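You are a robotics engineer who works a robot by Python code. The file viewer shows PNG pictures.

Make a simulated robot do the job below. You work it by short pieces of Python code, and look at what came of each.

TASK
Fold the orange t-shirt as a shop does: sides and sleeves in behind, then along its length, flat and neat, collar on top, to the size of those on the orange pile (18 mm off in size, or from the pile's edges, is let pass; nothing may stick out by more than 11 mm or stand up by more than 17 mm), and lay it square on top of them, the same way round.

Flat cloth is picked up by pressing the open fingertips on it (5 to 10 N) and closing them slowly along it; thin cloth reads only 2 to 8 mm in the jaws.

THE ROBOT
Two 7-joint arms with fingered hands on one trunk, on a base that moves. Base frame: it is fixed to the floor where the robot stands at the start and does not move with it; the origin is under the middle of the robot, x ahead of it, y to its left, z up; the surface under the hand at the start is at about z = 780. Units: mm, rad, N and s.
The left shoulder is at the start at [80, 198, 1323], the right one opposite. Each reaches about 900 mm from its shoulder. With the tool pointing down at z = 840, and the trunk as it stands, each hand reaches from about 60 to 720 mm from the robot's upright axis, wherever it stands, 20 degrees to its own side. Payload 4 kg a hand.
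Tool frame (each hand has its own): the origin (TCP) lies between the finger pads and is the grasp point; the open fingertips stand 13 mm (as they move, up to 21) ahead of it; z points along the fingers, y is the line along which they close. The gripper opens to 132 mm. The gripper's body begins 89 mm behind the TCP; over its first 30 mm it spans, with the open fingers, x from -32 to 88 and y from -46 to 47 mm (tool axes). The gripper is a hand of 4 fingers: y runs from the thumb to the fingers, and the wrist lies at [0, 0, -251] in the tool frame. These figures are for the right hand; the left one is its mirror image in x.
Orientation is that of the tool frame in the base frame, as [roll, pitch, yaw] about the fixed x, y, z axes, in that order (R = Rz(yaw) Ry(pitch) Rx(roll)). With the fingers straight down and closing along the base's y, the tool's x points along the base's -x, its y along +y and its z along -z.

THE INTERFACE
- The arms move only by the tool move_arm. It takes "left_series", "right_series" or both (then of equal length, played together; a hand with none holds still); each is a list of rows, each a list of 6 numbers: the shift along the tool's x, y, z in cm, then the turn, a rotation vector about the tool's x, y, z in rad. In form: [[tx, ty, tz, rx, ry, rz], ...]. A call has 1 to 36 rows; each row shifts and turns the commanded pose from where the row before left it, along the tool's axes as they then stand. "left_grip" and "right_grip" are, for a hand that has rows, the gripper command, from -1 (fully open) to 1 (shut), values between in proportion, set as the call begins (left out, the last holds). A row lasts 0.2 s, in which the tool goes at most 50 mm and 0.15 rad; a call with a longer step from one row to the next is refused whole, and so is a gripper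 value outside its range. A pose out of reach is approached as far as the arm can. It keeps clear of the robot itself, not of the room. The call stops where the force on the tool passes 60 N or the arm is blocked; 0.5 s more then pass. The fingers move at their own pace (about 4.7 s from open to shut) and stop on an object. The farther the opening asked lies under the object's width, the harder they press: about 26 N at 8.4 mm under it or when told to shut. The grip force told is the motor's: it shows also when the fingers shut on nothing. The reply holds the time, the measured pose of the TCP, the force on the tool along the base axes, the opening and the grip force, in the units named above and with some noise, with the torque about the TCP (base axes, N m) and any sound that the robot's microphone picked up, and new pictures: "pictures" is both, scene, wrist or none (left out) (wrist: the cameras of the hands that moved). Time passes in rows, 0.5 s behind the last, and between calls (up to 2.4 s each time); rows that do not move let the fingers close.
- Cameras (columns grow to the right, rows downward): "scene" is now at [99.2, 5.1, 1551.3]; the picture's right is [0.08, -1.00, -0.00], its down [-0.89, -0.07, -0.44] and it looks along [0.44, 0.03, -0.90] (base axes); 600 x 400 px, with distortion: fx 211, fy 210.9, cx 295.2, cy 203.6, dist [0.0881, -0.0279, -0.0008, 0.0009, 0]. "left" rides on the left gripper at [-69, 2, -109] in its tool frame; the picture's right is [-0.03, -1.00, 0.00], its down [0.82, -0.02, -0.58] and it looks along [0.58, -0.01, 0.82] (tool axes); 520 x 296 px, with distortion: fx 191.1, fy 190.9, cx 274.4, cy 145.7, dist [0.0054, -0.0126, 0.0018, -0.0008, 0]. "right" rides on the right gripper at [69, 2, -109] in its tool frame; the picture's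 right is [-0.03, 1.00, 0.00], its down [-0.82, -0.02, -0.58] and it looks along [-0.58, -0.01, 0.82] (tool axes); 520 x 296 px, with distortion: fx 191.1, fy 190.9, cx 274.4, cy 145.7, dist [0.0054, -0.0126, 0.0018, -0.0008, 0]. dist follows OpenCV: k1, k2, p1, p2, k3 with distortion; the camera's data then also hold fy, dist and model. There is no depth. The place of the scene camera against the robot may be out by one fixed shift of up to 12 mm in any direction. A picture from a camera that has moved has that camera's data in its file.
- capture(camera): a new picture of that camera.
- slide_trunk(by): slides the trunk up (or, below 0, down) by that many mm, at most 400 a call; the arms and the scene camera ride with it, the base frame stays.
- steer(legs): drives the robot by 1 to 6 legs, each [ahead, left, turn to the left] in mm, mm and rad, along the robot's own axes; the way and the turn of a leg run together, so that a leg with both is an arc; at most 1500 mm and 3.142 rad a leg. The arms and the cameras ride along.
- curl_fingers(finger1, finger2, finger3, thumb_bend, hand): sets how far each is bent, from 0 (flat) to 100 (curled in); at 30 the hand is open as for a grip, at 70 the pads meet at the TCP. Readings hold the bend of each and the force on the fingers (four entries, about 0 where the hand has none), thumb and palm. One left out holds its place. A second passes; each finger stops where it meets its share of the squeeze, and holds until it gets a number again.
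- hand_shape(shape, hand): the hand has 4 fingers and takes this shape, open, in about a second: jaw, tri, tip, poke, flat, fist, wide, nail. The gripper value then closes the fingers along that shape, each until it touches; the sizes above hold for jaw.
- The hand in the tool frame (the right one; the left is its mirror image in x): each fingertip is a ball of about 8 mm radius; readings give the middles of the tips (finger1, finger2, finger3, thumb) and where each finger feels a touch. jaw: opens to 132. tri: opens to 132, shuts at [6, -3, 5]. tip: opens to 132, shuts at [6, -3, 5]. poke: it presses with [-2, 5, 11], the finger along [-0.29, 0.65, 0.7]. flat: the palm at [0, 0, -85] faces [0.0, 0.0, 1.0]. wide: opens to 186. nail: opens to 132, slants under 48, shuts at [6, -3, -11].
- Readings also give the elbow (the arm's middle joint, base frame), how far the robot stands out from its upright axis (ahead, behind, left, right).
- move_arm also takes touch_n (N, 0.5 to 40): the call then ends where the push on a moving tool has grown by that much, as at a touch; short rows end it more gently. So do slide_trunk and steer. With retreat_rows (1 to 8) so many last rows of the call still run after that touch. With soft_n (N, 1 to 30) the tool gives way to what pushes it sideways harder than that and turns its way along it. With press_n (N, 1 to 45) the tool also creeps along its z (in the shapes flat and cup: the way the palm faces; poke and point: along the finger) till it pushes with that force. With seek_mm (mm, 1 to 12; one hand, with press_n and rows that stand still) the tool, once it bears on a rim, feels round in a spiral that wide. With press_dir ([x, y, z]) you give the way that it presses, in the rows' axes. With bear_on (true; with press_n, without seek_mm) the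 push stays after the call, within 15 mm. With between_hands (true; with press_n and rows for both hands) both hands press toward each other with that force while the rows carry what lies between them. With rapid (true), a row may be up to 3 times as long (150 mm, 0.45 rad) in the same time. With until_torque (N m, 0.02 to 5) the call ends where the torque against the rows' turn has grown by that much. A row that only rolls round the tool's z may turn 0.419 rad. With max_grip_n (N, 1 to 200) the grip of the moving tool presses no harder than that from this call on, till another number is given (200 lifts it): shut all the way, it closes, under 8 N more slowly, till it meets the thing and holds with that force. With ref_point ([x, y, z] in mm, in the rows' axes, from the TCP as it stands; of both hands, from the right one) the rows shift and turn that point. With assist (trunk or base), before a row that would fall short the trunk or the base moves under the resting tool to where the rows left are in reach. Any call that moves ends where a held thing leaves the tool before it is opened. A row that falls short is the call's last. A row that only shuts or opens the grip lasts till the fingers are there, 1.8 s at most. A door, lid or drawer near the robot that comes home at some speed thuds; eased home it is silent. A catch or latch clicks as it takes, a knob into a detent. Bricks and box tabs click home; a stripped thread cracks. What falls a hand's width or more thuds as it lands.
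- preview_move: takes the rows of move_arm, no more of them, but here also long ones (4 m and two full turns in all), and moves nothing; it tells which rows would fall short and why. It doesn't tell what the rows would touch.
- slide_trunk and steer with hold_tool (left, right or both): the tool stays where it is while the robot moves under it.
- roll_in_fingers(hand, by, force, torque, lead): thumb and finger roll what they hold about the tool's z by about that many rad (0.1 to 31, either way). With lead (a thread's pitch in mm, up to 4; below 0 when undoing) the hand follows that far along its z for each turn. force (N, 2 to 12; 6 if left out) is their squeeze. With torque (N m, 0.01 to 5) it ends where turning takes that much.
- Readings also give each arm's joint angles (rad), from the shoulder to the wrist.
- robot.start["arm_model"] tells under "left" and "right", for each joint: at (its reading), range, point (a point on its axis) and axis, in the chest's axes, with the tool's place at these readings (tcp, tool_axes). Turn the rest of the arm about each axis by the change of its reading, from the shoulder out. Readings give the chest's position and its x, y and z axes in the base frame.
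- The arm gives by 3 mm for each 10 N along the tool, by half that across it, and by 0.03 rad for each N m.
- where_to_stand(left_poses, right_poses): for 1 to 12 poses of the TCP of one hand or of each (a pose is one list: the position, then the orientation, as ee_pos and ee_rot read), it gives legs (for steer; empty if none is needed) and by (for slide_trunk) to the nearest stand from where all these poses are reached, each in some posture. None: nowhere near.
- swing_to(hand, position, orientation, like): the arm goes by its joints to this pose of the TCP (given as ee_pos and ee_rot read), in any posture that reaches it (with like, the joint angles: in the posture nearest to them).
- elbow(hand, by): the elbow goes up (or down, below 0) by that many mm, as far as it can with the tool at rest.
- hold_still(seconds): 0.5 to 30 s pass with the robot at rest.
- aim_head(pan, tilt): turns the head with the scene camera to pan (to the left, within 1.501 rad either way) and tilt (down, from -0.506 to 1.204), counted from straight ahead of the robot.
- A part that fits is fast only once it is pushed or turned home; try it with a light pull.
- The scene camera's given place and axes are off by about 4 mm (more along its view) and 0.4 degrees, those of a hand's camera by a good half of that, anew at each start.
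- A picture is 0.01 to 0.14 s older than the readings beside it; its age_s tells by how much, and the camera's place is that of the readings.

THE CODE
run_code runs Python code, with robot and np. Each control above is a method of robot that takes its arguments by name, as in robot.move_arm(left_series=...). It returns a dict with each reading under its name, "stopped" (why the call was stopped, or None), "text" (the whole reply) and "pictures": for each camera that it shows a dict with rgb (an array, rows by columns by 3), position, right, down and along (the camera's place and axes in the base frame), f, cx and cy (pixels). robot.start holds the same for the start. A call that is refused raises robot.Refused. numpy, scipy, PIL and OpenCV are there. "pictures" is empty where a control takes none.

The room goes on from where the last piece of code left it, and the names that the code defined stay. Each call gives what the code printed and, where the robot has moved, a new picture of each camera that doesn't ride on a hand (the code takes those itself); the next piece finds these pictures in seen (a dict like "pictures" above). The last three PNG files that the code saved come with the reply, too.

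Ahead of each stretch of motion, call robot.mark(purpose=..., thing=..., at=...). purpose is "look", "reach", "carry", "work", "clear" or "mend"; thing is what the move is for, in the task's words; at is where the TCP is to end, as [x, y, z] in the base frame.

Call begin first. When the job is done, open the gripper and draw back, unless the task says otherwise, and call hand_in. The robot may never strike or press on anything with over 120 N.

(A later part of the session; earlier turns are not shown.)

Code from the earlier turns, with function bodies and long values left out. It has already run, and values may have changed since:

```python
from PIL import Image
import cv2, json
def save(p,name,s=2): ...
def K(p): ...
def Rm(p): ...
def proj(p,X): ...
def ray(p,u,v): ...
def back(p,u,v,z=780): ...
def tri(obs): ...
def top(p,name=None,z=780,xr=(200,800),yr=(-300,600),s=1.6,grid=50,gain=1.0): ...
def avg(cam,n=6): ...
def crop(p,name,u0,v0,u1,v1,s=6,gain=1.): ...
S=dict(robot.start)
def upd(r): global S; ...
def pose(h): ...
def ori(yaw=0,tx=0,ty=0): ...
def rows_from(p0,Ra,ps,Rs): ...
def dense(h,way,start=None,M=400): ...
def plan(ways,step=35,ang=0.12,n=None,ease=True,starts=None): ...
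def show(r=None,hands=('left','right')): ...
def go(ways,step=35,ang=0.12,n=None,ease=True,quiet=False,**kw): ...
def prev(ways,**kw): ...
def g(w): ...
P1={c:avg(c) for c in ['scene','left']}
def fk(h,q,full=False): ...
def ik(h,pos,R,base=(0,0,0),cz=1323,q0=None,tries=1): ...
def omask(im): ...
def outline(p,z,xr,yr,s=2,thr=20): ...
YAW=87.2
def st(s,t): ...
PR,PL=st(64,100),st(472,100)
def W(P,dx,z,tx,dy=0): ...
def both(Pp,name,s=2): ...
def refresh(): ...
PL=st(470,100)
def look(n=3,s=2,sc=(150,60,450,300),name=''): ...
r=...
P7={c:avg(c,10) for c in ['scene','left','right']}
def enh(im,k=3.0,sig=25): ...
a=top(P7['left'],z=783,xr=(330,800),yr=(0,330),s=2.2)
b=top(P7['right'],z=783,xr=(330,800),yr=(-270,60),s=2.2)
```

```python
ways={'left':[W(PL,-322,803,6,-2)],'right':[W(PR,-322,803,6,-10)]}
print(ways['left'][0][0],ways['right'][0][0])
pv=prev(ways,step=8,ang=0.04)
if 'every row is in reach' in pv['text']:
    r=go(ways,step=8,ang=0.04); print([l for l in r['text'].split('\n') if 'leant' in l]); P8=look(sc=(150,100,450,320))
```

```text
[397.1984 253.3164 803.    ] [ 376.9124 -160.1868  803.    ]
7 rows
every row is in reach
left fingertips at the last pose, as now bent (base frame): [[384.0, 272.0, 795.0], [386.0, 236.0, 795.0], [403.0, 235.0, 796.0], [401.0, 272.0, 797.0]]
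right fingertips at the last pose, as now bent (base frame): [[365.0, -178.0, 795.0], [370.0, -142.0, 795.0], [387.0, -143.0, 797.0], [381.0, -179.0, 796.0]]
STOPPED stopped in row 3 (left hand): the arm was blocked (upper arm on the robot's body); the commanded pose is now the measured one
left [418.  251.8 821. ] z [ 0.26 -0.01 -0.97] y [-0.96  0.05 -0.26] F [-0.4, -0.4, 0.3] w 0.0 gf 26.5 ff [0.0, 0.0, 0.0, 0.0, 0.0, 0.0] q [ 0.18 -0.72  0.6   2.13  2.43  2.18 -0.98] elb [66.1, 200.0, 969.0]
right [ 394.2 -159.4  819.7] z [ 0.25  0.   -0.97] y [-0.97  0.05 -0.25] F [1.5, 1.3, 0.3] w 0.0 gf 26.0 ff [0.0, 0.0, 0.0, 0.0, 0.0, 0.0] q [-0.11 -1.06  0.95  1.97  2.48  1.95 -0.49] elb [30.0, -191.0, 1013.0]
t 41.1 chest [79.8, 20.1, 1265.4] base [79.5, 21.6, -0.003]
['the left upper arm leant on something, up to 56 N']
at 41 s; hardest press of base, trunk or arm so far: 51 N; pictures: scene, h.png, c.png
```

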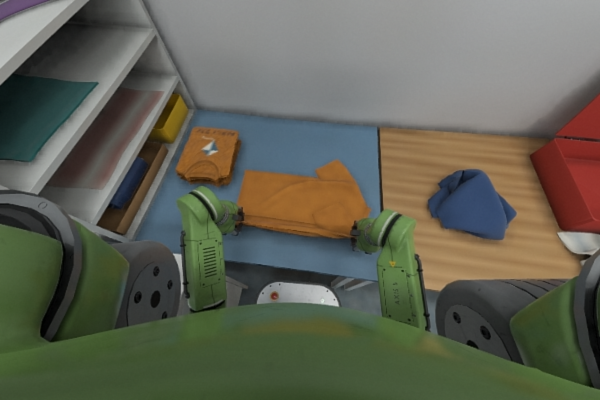

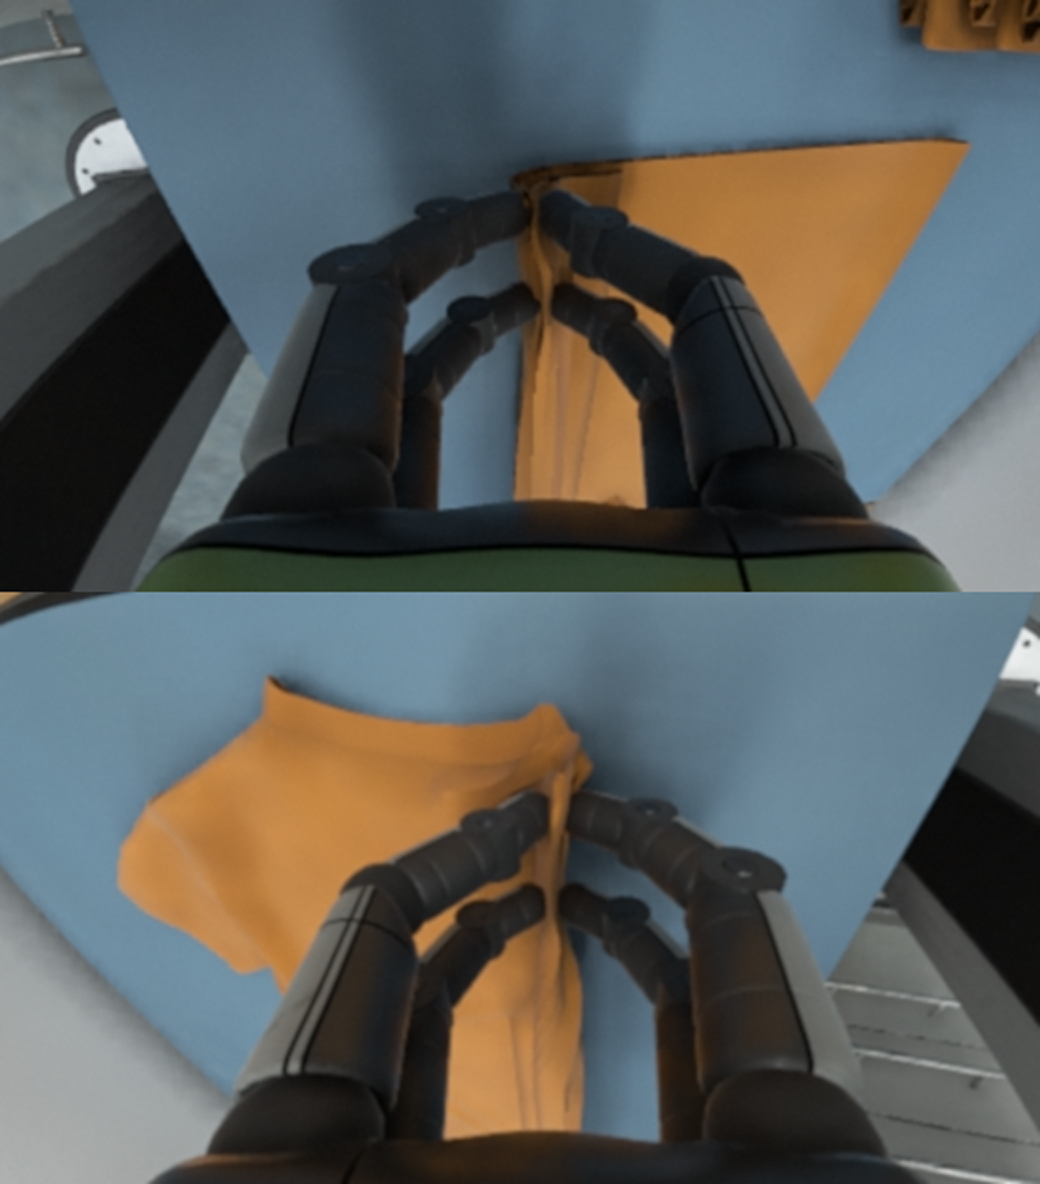

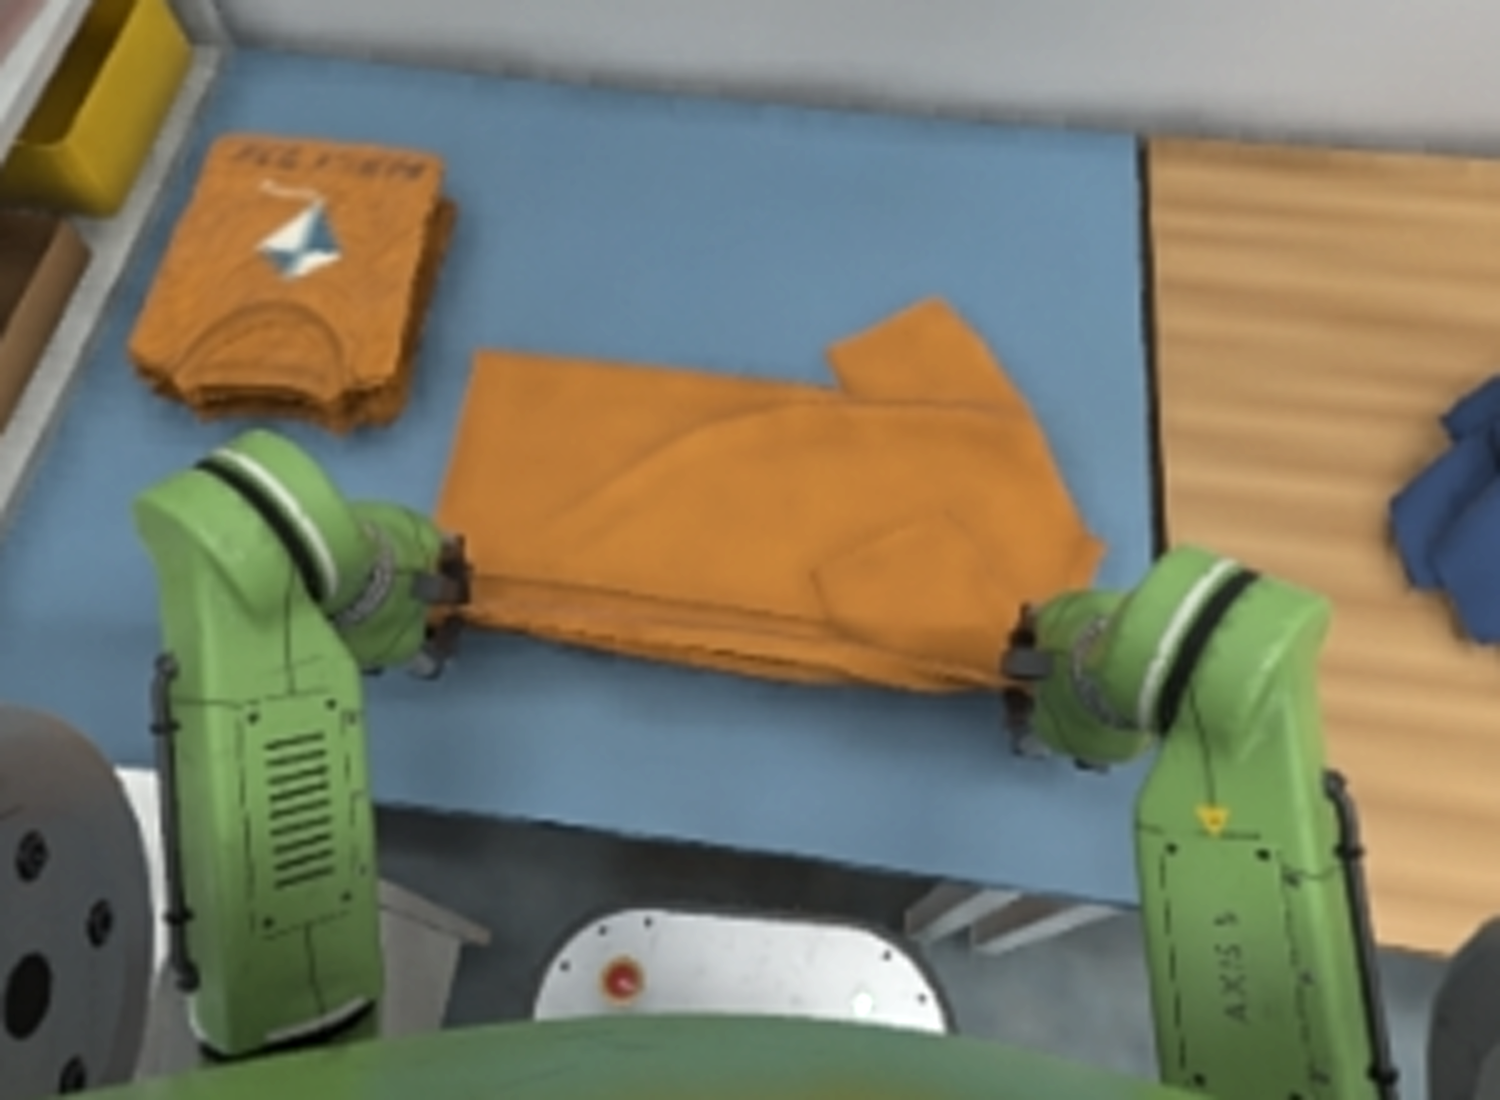

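```python
robot.mark(purpose='mend',thing='free the left upper arm from the trunk, holding the orange t-shirt still',at=[418,252,821])
r=upd(robot.steer(legs=[[-45,20,0]],hold_tool='both')); show(r); print([l for l in r['text'].split('\n') if 'leant' in l or 'short' in l or 'stop' in l])
```

```text
left [418.4 251.7 820.2] z [ 0.26 -0.   -0.97] y [-0.96  0.05 -0.26] F [1.0, -0.4, 0.7] w 0.0 gf 26.4 ff [0.0, 0.0, 0.0, 0.0, 0.0, 0.0] q [ 0.07 -0.59  0.62  2.    2.38  2.22 -0.9 ] elb [65.0, 234.0, 959.0]
right [ 395.2 -159.8  819.7] z [ 0.25  0.   -0.97] y [-0.97  0.05 -0.25] F [-0.6, 2.5, 0.7] w 0.0 gf 25.8 ff [0.0, 0.1, 0.0, 0.0, 0.0, 0.0] q [ 0.01 -0.92  1.01  1.81  2.48  2.01 -0.63] elb [31.0, -157.0, 1000.0]
t 43.2 chest [35.8, 39.9, 1265.4] base [31.0, 36.9, 0.002]
['the left upper arm leant on something, up to 21 N', 'stops so far: 2']
at 43 s; hardest press of base, trunk or arm so far: 51 N; pictures: scene
```

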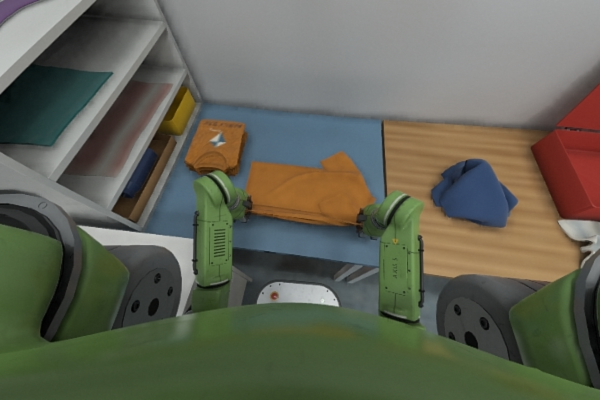

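```python
def base():
    c=S['chest position']; return (c[0],c[1],S['robot x, y, heading'][2]),c[2]
def chk(ways,b=None,cz=None,q0=None,sub=3):
    b0,cz0=base(); b=b or b0; cz=cz or cz0; out={}
    for h in ways:
        q=np.array(S[h+'_joint angles']) if q0 is None else q0[h]
        for p,R in ways[h]:
            e,q=ik(h,p,R,base=b,cz=cz,q0=q); pts=fk(h,q,True)[2]
            print(h,np.round(p),'err',round(e,1),q.round(2),'ua',pts[2].round(),'elb',pts[3].round())
        out[h]=q
    return out
def warn(r):
    w=[l for l in r['text'].split('\n') if 'leant' in l or 'short' in l or 'sound' in l or 'left the' in l]
    if w: print('!!',w)
ways={'left':[W(PL,-332,803,9,-2)],'right':[W(PR,-332,803,9,-10)]}
chk(ways)
robot.mark(purpose='work',thing='lay the first fold of the orange t-shirt down',at=[387,254,803])
pv=prev(ways,step=8,ang=0.04)
if 'every row is in reach' in pv['text']:
    r=go(ways,step=8,ang=0.04); warn(r); P8=look(sc=(150,100,450,320))
```

```text
left [387. 254. 803.] err 0.0 [ 0.07 -0.63  0.65  1.96  2.31  2.3  -0.96] ua [ -20.  191. -135.] elb [  19.  193. -303.]
right [ 367. -160.  803.] err 0.0 [ 0.01 -0.96  1.02  1.78  2.44  2.08 -0.67] ua [ -59. -196.  -96.] elb [ -12. -196. -261.]
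7 rows
every row is in reach
left fingertips at the last pose, as now bent (base frame): [[376.0, 272.0, 796.0], [378.0, 236.0, 796.0], [395.0, 235.0, 798.0], [392.0, 272.0, 798.0]]
right fingertips at the last pose, as now bent (base frame): [[355.0, -177.0, 795.0], [360.0, -141.0, 795.0], [377.0, -142.0, 798.0], [371.0, -178.0, 797.0]]
left [387.3 253.2 803.4] z [ 0.16  0.   -0.99] y [-0.99  0.05 -0.16] F [0.2, 0.2, 0.2] w 0.0 gf 26.3 ff [0.0, 0.1, 0.0, 0.0, 0.0, 0.0] q [ 0.07 -0.65  0.68  1.96  2.31  2.31 -0.96] elb [54.0, 233.0, 962.0]
right [ 367.5 -159.7  802.5] z [ 0.16  0.   -0.99] y [-0.99  0.05 -0.16] F [-0.7, 4.0, 1.3] w 0.0 gf 25.4 ff [0.0, 0.0, 0.0, 0.0, 0.0, 0.0] q [ 0.01 -0.91  0.96  1.83  2.41  2.13 -0.69] elb [26.0, -157.0, 994.0]
t 45.6 chest [35.8, 39.8, 1262.4] base [30.9, 37.0, 0.002]
at 46 s; hardest press of base, trunk or arm so far: 51 N; pictures: scene, h.png, c.png
```

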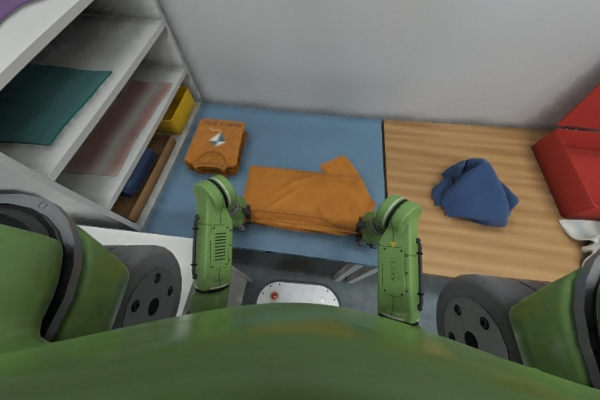

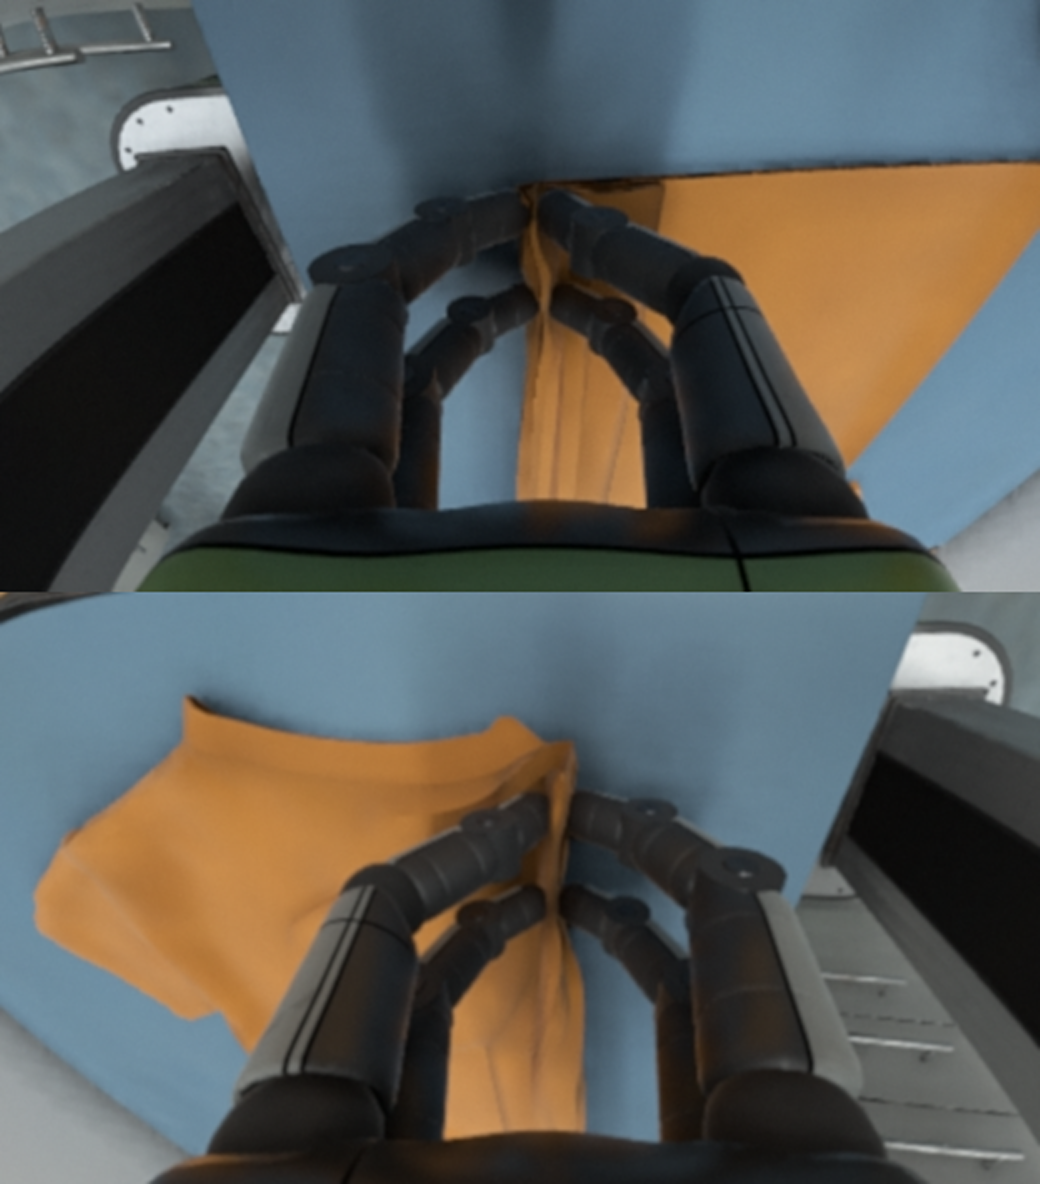

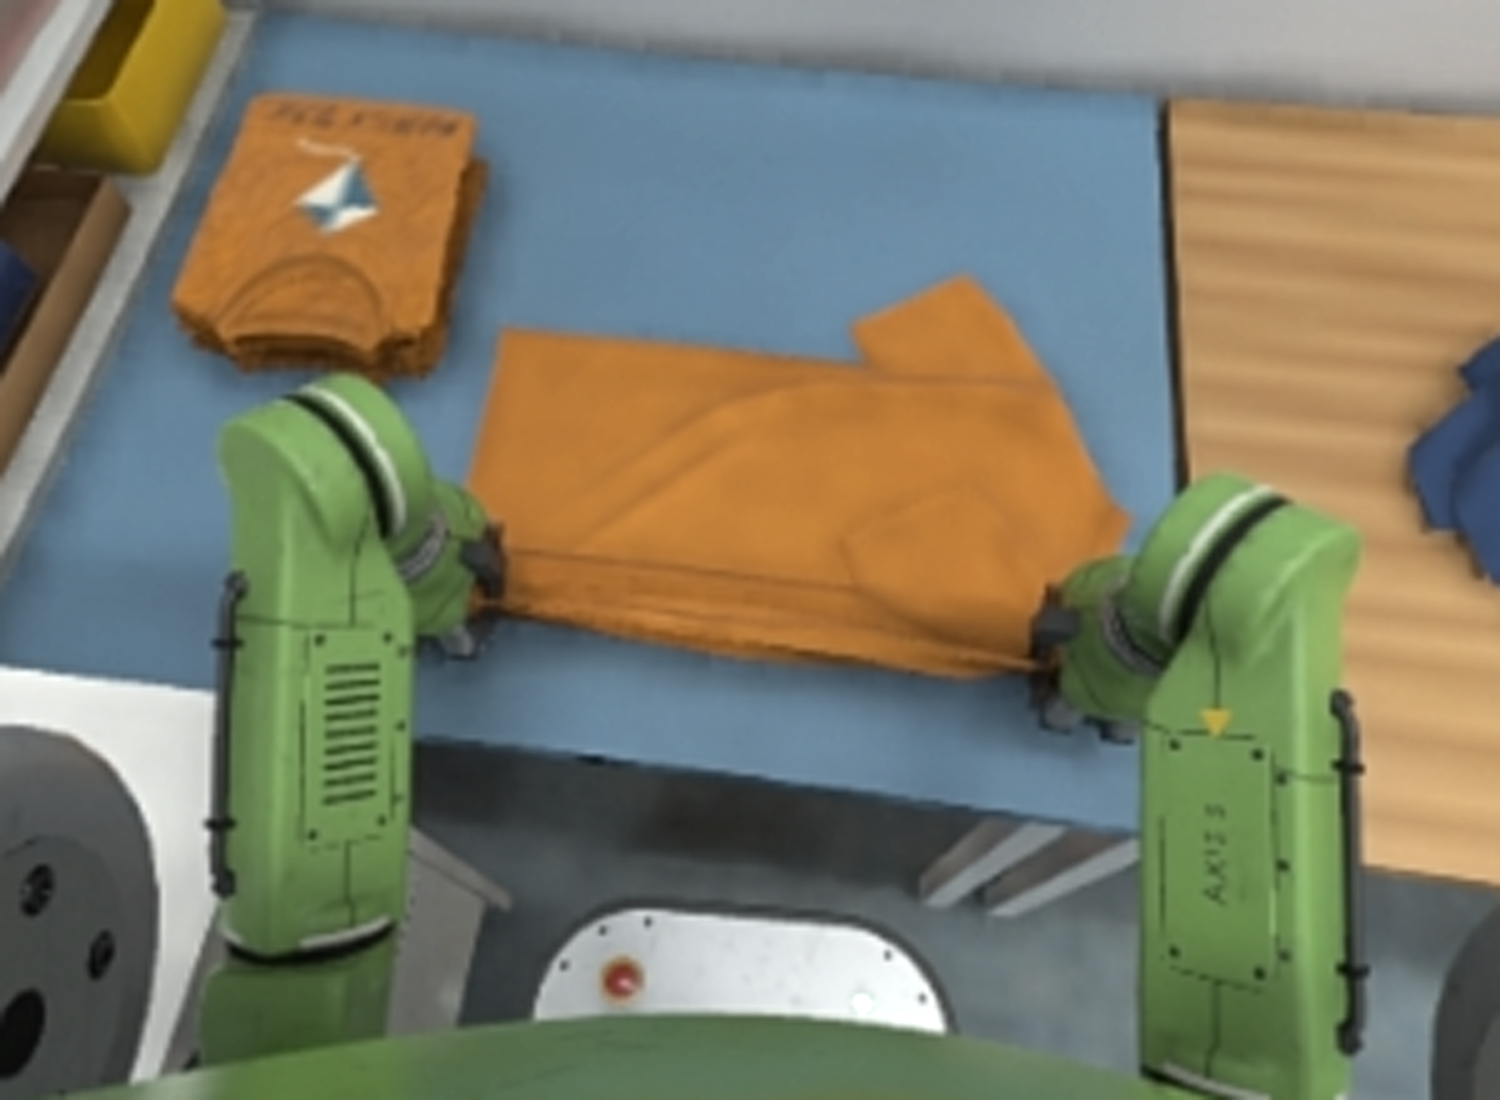

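```python
robot.mark(purpose='clear',thing='orange t-shirt, first fold',at=[381,254,808])
r=go({'left':[W(PL,-338,808,8,-2)],'right':[W(PR,-338,808,8,-10)]},n=8,left_grip=g(44),right_grip=g(44)); warn(r); P9=look(sc=(150,100,450,320))
```

```text
left [381.6 254.2 807.8] z [ 0.14  0.   -0.99] y [-0.99  0.04 -0.14] F [0.7, 0.9, -1.6] w 44.1 gf 0.0 ff [0.1, 0.1, 0.0, 0.0, 0.0, 0.0] q [ 0.08 -0.67  0.71  1.95  2.27  2.36 -0.99] elb [54.0, 233.0, 965.0]
right [ 360.5 -159.6  808. ] z [ 0.14  0.   -0.99] y [-0.99  0.04 -0.14] F [2.7, 0.9, -0.9] w 44.8 gf 0.1 ff [0.0, 0.1, 0.0, 0.0, 0.0, 0.0] q [ 0.01 -0.94  0.99  1.84  2.39  2.17 -0.72] elb [24.0, -157.0, 997.0]
t 47.5 chest [35.7, 39.8, 1262.4] base [30.9, 37.0, 0.002]
at 48 s; hardest press of base, trunk or arm so far: 51 N; pictures: scene, h.png, c.png
```

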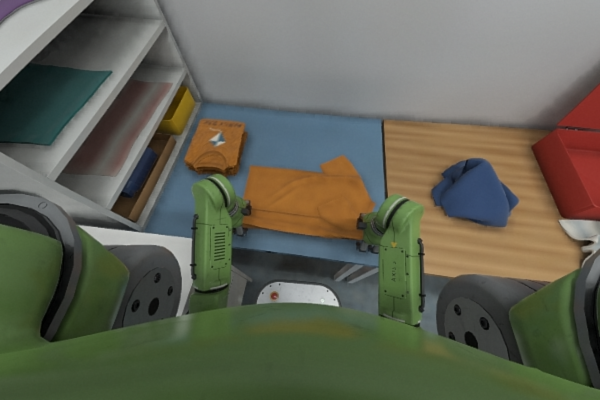

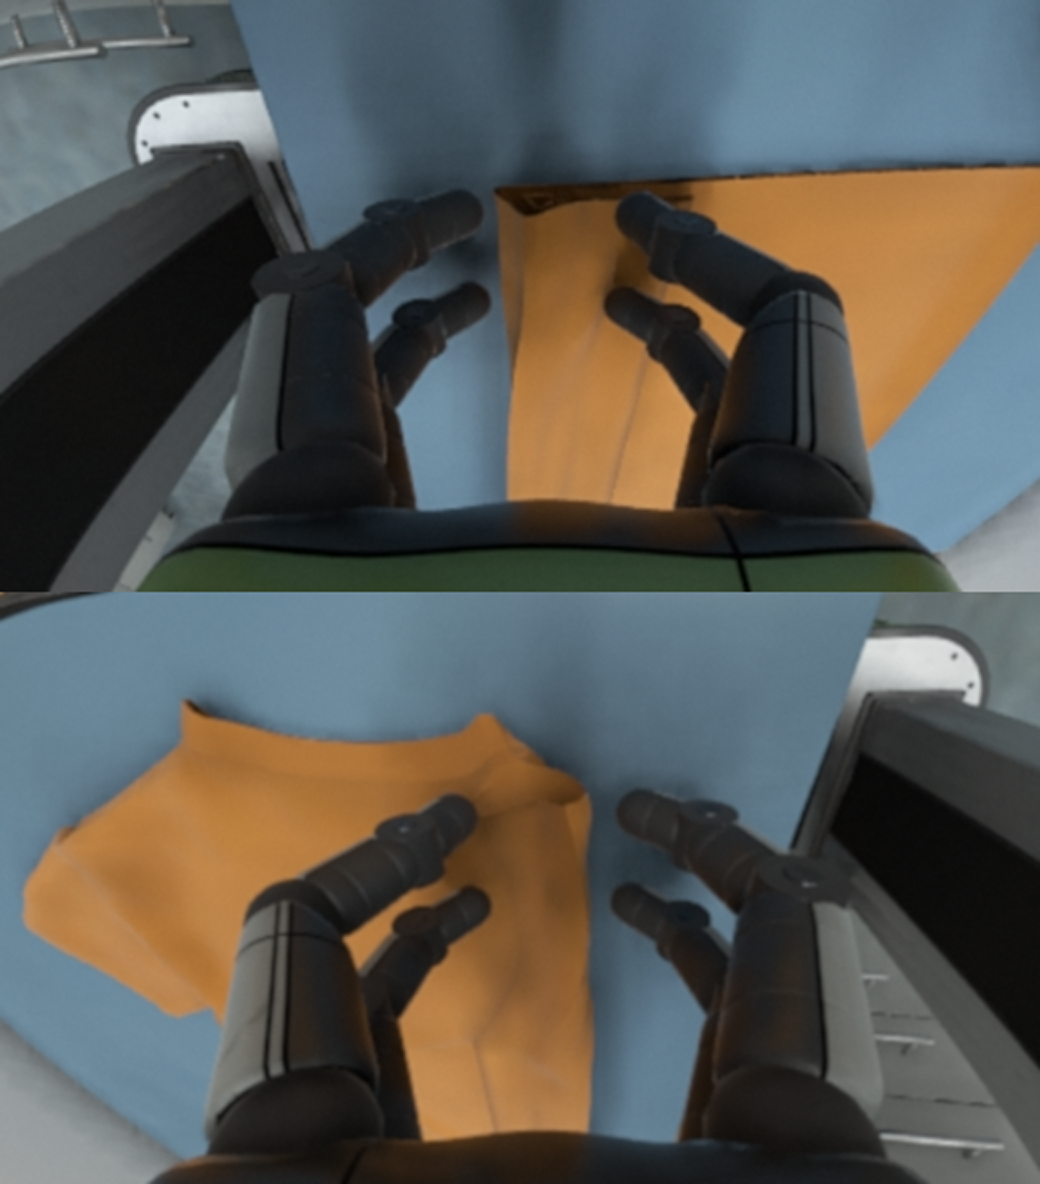

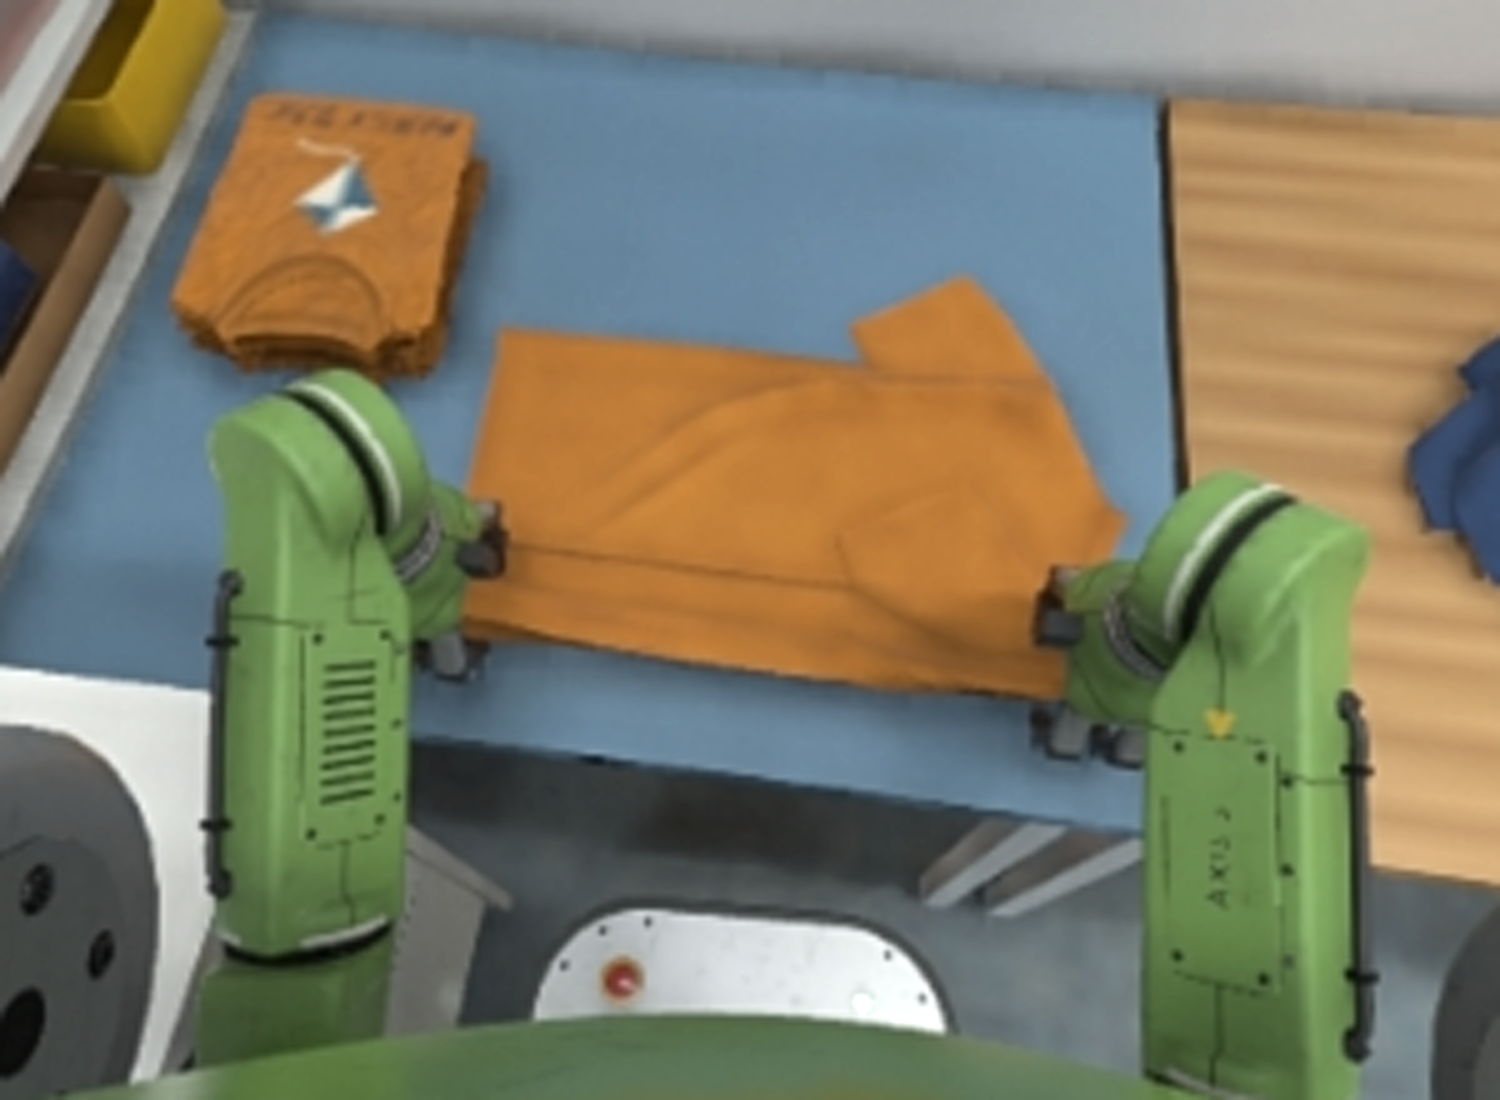

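```python
P9={c:avg(c,10) for c in ['scene','left','right']}
def sc(p,d=(-8,4,-4)):
    q=dict(p); q['position']=p['position']+np.array(d); return q
Image.fromarray(enh(top(sc(P9['scene']),z=783,xr=(300,800),yr=(-280,330),s=2.4,gain=1.2))).save('ts.png')
a=top(P9['left'],z=783,xr=(330,800),yr=(0,330),s=2.2);b=top(P9['right'],z=783,xr=(330,800),yr=(-270,60),s=2.2)
Image.fromarray(enh(np.hstack([a,b]),2)).save('t.png')
print(outline(sc(P9['scene']),783,(300,800),(-245,295)).round().tolist())
print(outline(sc(P1['scene']),782,(300,930),(-245,295)).round().tolist()[:16])
print(outline(sc(P9['scene']),830,(540,850),(300,540)).round().tolist())
```

```text
[[707.0, -114.0], [712.0, -107.0], [712.0, -98.0], [664.0, -18.0], [655.0, -12.0], [624.0, -20.0], [621.0, -15.0], [630.0, 116.0], [633.0, 270.0], [625.0, 273.0], [488.0, 274.0], [472.0, 278.0], [472.0, 282.0], [450.0, 280.0], [444.0, 276.0], [444.0, 260.0], [454.0, 248.0], [443.0, 240.0], [423.0, 239.0], [408.0, 264.0], [388.0, 266.0], [369.0, 253.0], [365.0, 246.0], [368.0, 180.0], [351.0, -42.0], [354.0, -98.0], [352.0, -148.0], [356.0, -164.0], [364.0, -169.0], [381.0, -170.0], [388.0, -166.0], [396.0, -150.0], [423.0, -154.0], [429.0, -159.0], [420.0, -174.0], [420.0, -188.0], [440.0, -199.0], [445.0, -198.0], [452.0, -206.0], [455.0, -204.0], [465.0, -206.0], [496.0, -218.0], [518.0, -202.0], [612.0, -171.0], [672.0, -141.0]]
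[[882.0, -130.0], [887.0, -122.0], [886.0, -114.0], [838.0, -26.0], [825.0, -22.0], [800.0, -28.0], [794.0, -23.0], [794.0, 16.0], [808.0, 249.0], [804.0, 259.0], [786.0, 264.0], [454.0, 281.0], [446.0, 278.0], [438.0, 228.0], [426.0, -4.0], [423.0, -8.0]]
[[818.0, 494.0], [814.0, 499.0], [800.0, 502.0], [754.0, 502.0], [709.0, 506.0], [613.0, 508.0], [594.0, 502.0], [564.0, 474.0], [560.0, 456.0], [547.0, 437.0], [553.0, 396.0], [550.0, 384.0], [540.0, 374.0], [540.0, 336.0], [550.0, 327.0], [552.0, 308.0], [561.0, 300.0], [764.0, 300.0], [775.0, 309.0], [800.0, 310.0], [810.0, 314.0], [815.0, 321.0], [821.0, 374.0], [822.0, 477.0]]
at 48 s; hardest press of base, trunk or arm so far: 51 N; pictures: ts.png, t.png
```

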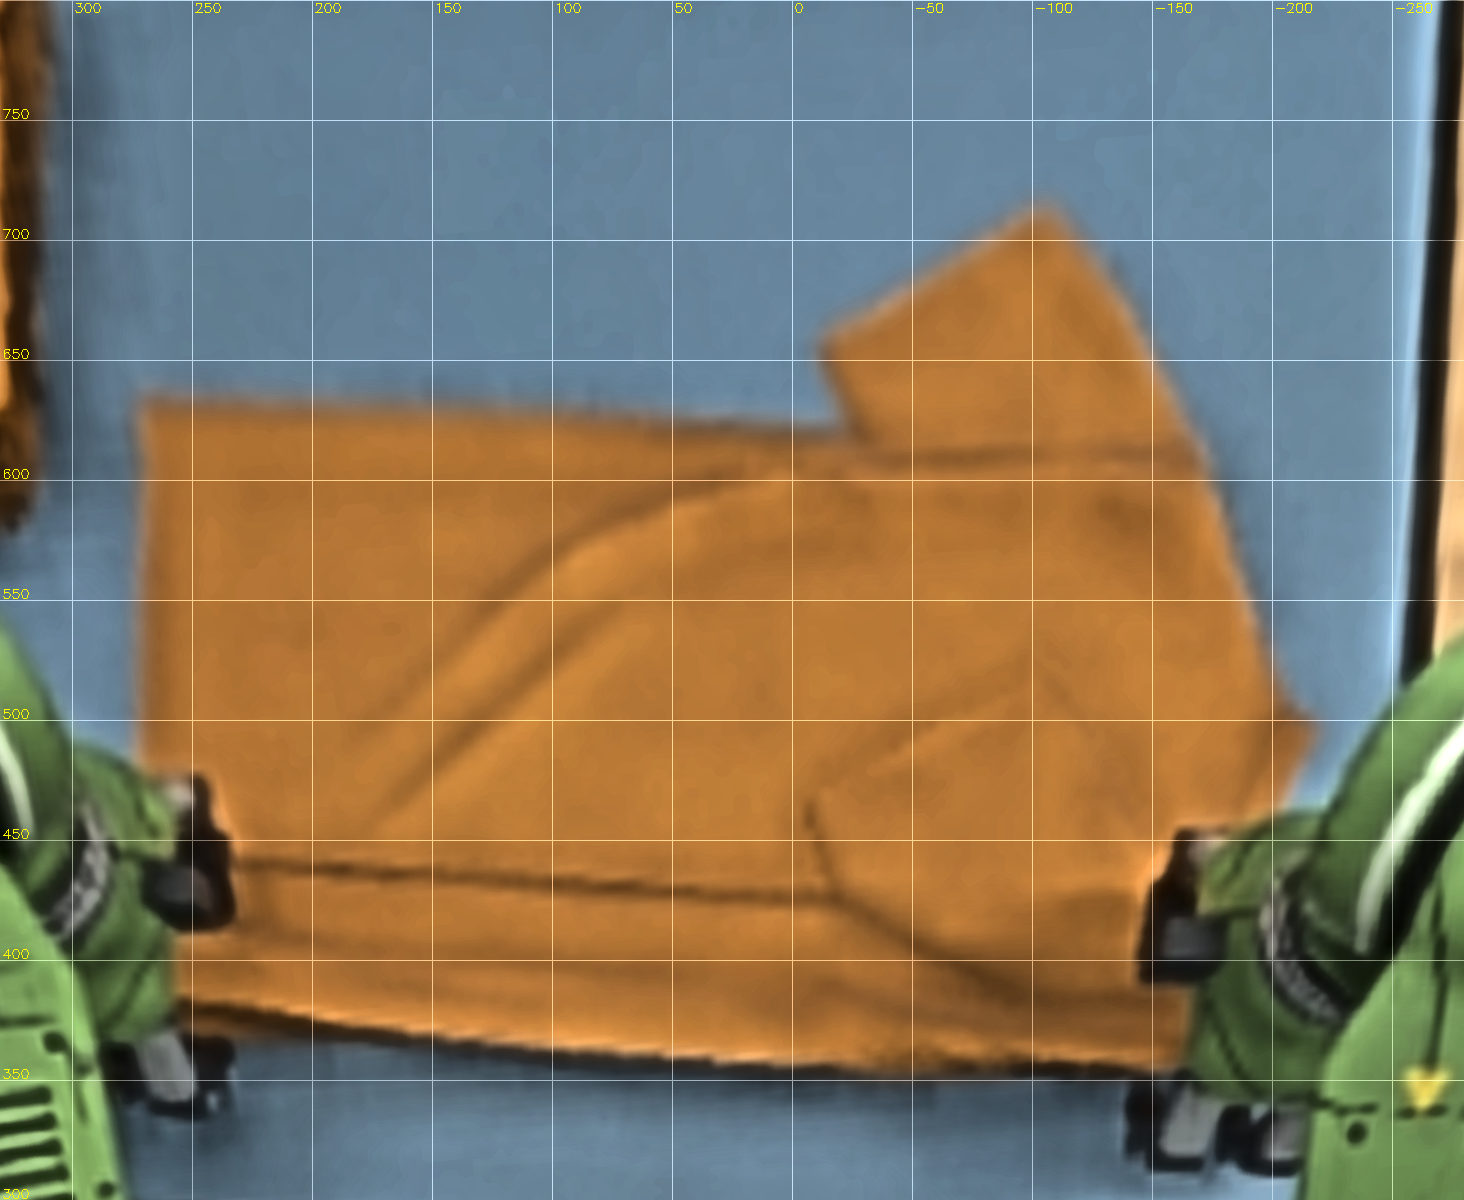

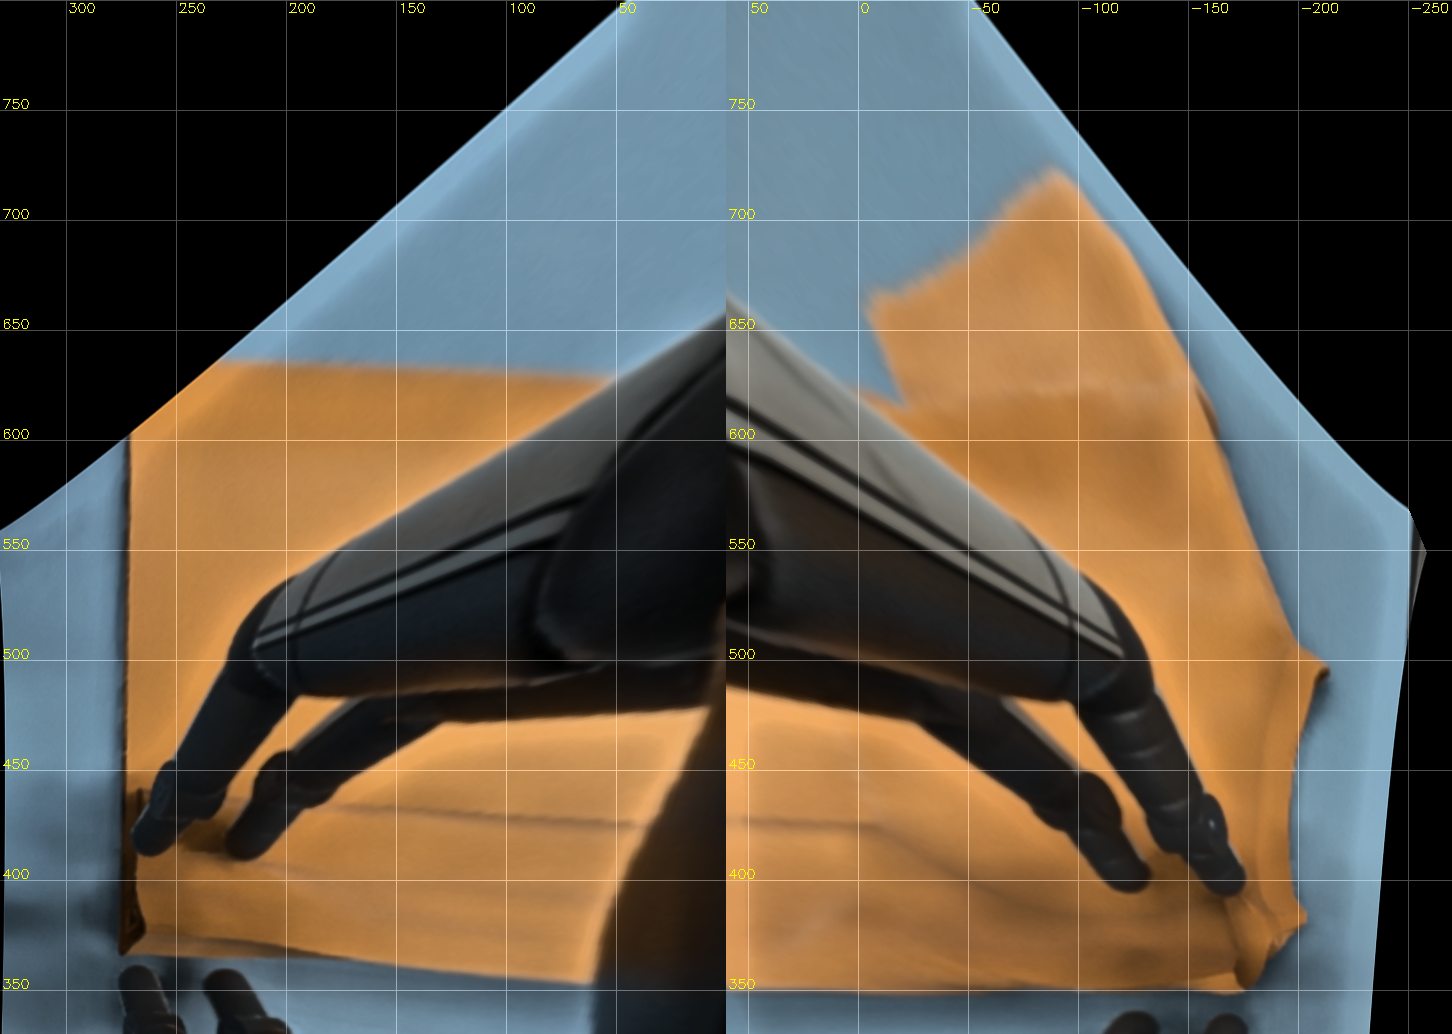

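```python
QL=np.array([607,247.]);QR=np.array([674,-100.])
ways={'left':[((392,254,835),ori(YAW,7)),((500,251,850),ori(YAW,3)),(np.r_[QL,835],ori(89))],
      'right':[((372,-158,835),ori(YAW,7)),((520,-130,850),ori(YAW,3)),(np.r_[QR,835],ori(YAW))]}
robot.mark(purpose='reach',thing='orange t-shirt, far hem corner and far sleeve',at=[607,247,796])
pv=prev(ways,step=30)
if 'every row is in reach' in pv['text']:
    r=go(ways,step=30,left_grip=g(32),right_grip=g(32)); warn(r)
    P10={c:avg(c,6) for c in ['scene','left','right']}
    a=top(P10['left'],z=783,xr=(330,760),yr=(0,330),s=2.3);b=top(P10['right'],z=783,xr=(330,760),yr=(-270,60),s=2.3)
    Image.fromarray(enh(np.hstack([a,b]),2)).save('t.png'); both(P10,'h.png')
    Image.fromarray(enh(top(sc(P10['scene']),z=783,xr=(300,800),yr=(-280,330),s=2.2,gain=1.2))).save('ts.png')
```

```text
16 rows
every row is in reach
left fingertips at the last pose, as now bent (base frame): [[577.0, 265.0, 830.0], [577.0, 229.0, 830.0], [636.0, 228.0, 830.0], [636.0, 265.0, 830.0]]
right fingertips at the last pose, as now bent (base frame): [[643.0, -116.0, 829.0], [644.0, -80.0, 829.0], [705.0, -84.0, 829.0], [703.0, -119.0, 829.0]]
left [607.6 247.2 834.7] z [-0. -0. -1.] y [-1.    0.02  0.  ] F [1.6, 0.0, -0.3] w 32.3 gf 0.0 ff [0.1, 0.0, 0.0, 0.1, 0.1, 0.1] q [ 0.02  0.22  0.67  1.02  2.21  2.44 -0.98] elb [304.0, 241.0, 1023.0]
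right [ 674.5 -100.5  834.7] z [ 0.   -0.01 -1.  ] y [-1.    0.05 -0.  ] F [-0.1, 3.7, -1.1] w 31.5 gf 0.1 ff [0.0, 0.0, 0.0, 0.0, 0.0, 0.0] q [-0.11  0.54  0.56  0.62  2.4   2.13 -0.58] elb [366.0, -131.0, 1078.0]
t 51.9 chest [39.3, 40.0, 1266.2] base [30.9, 37.0, 0.002]
at 52 s; hardest press of base, trunk or arm so far: 51 N; pictures: scene, t.png, h.png, ts.png
```

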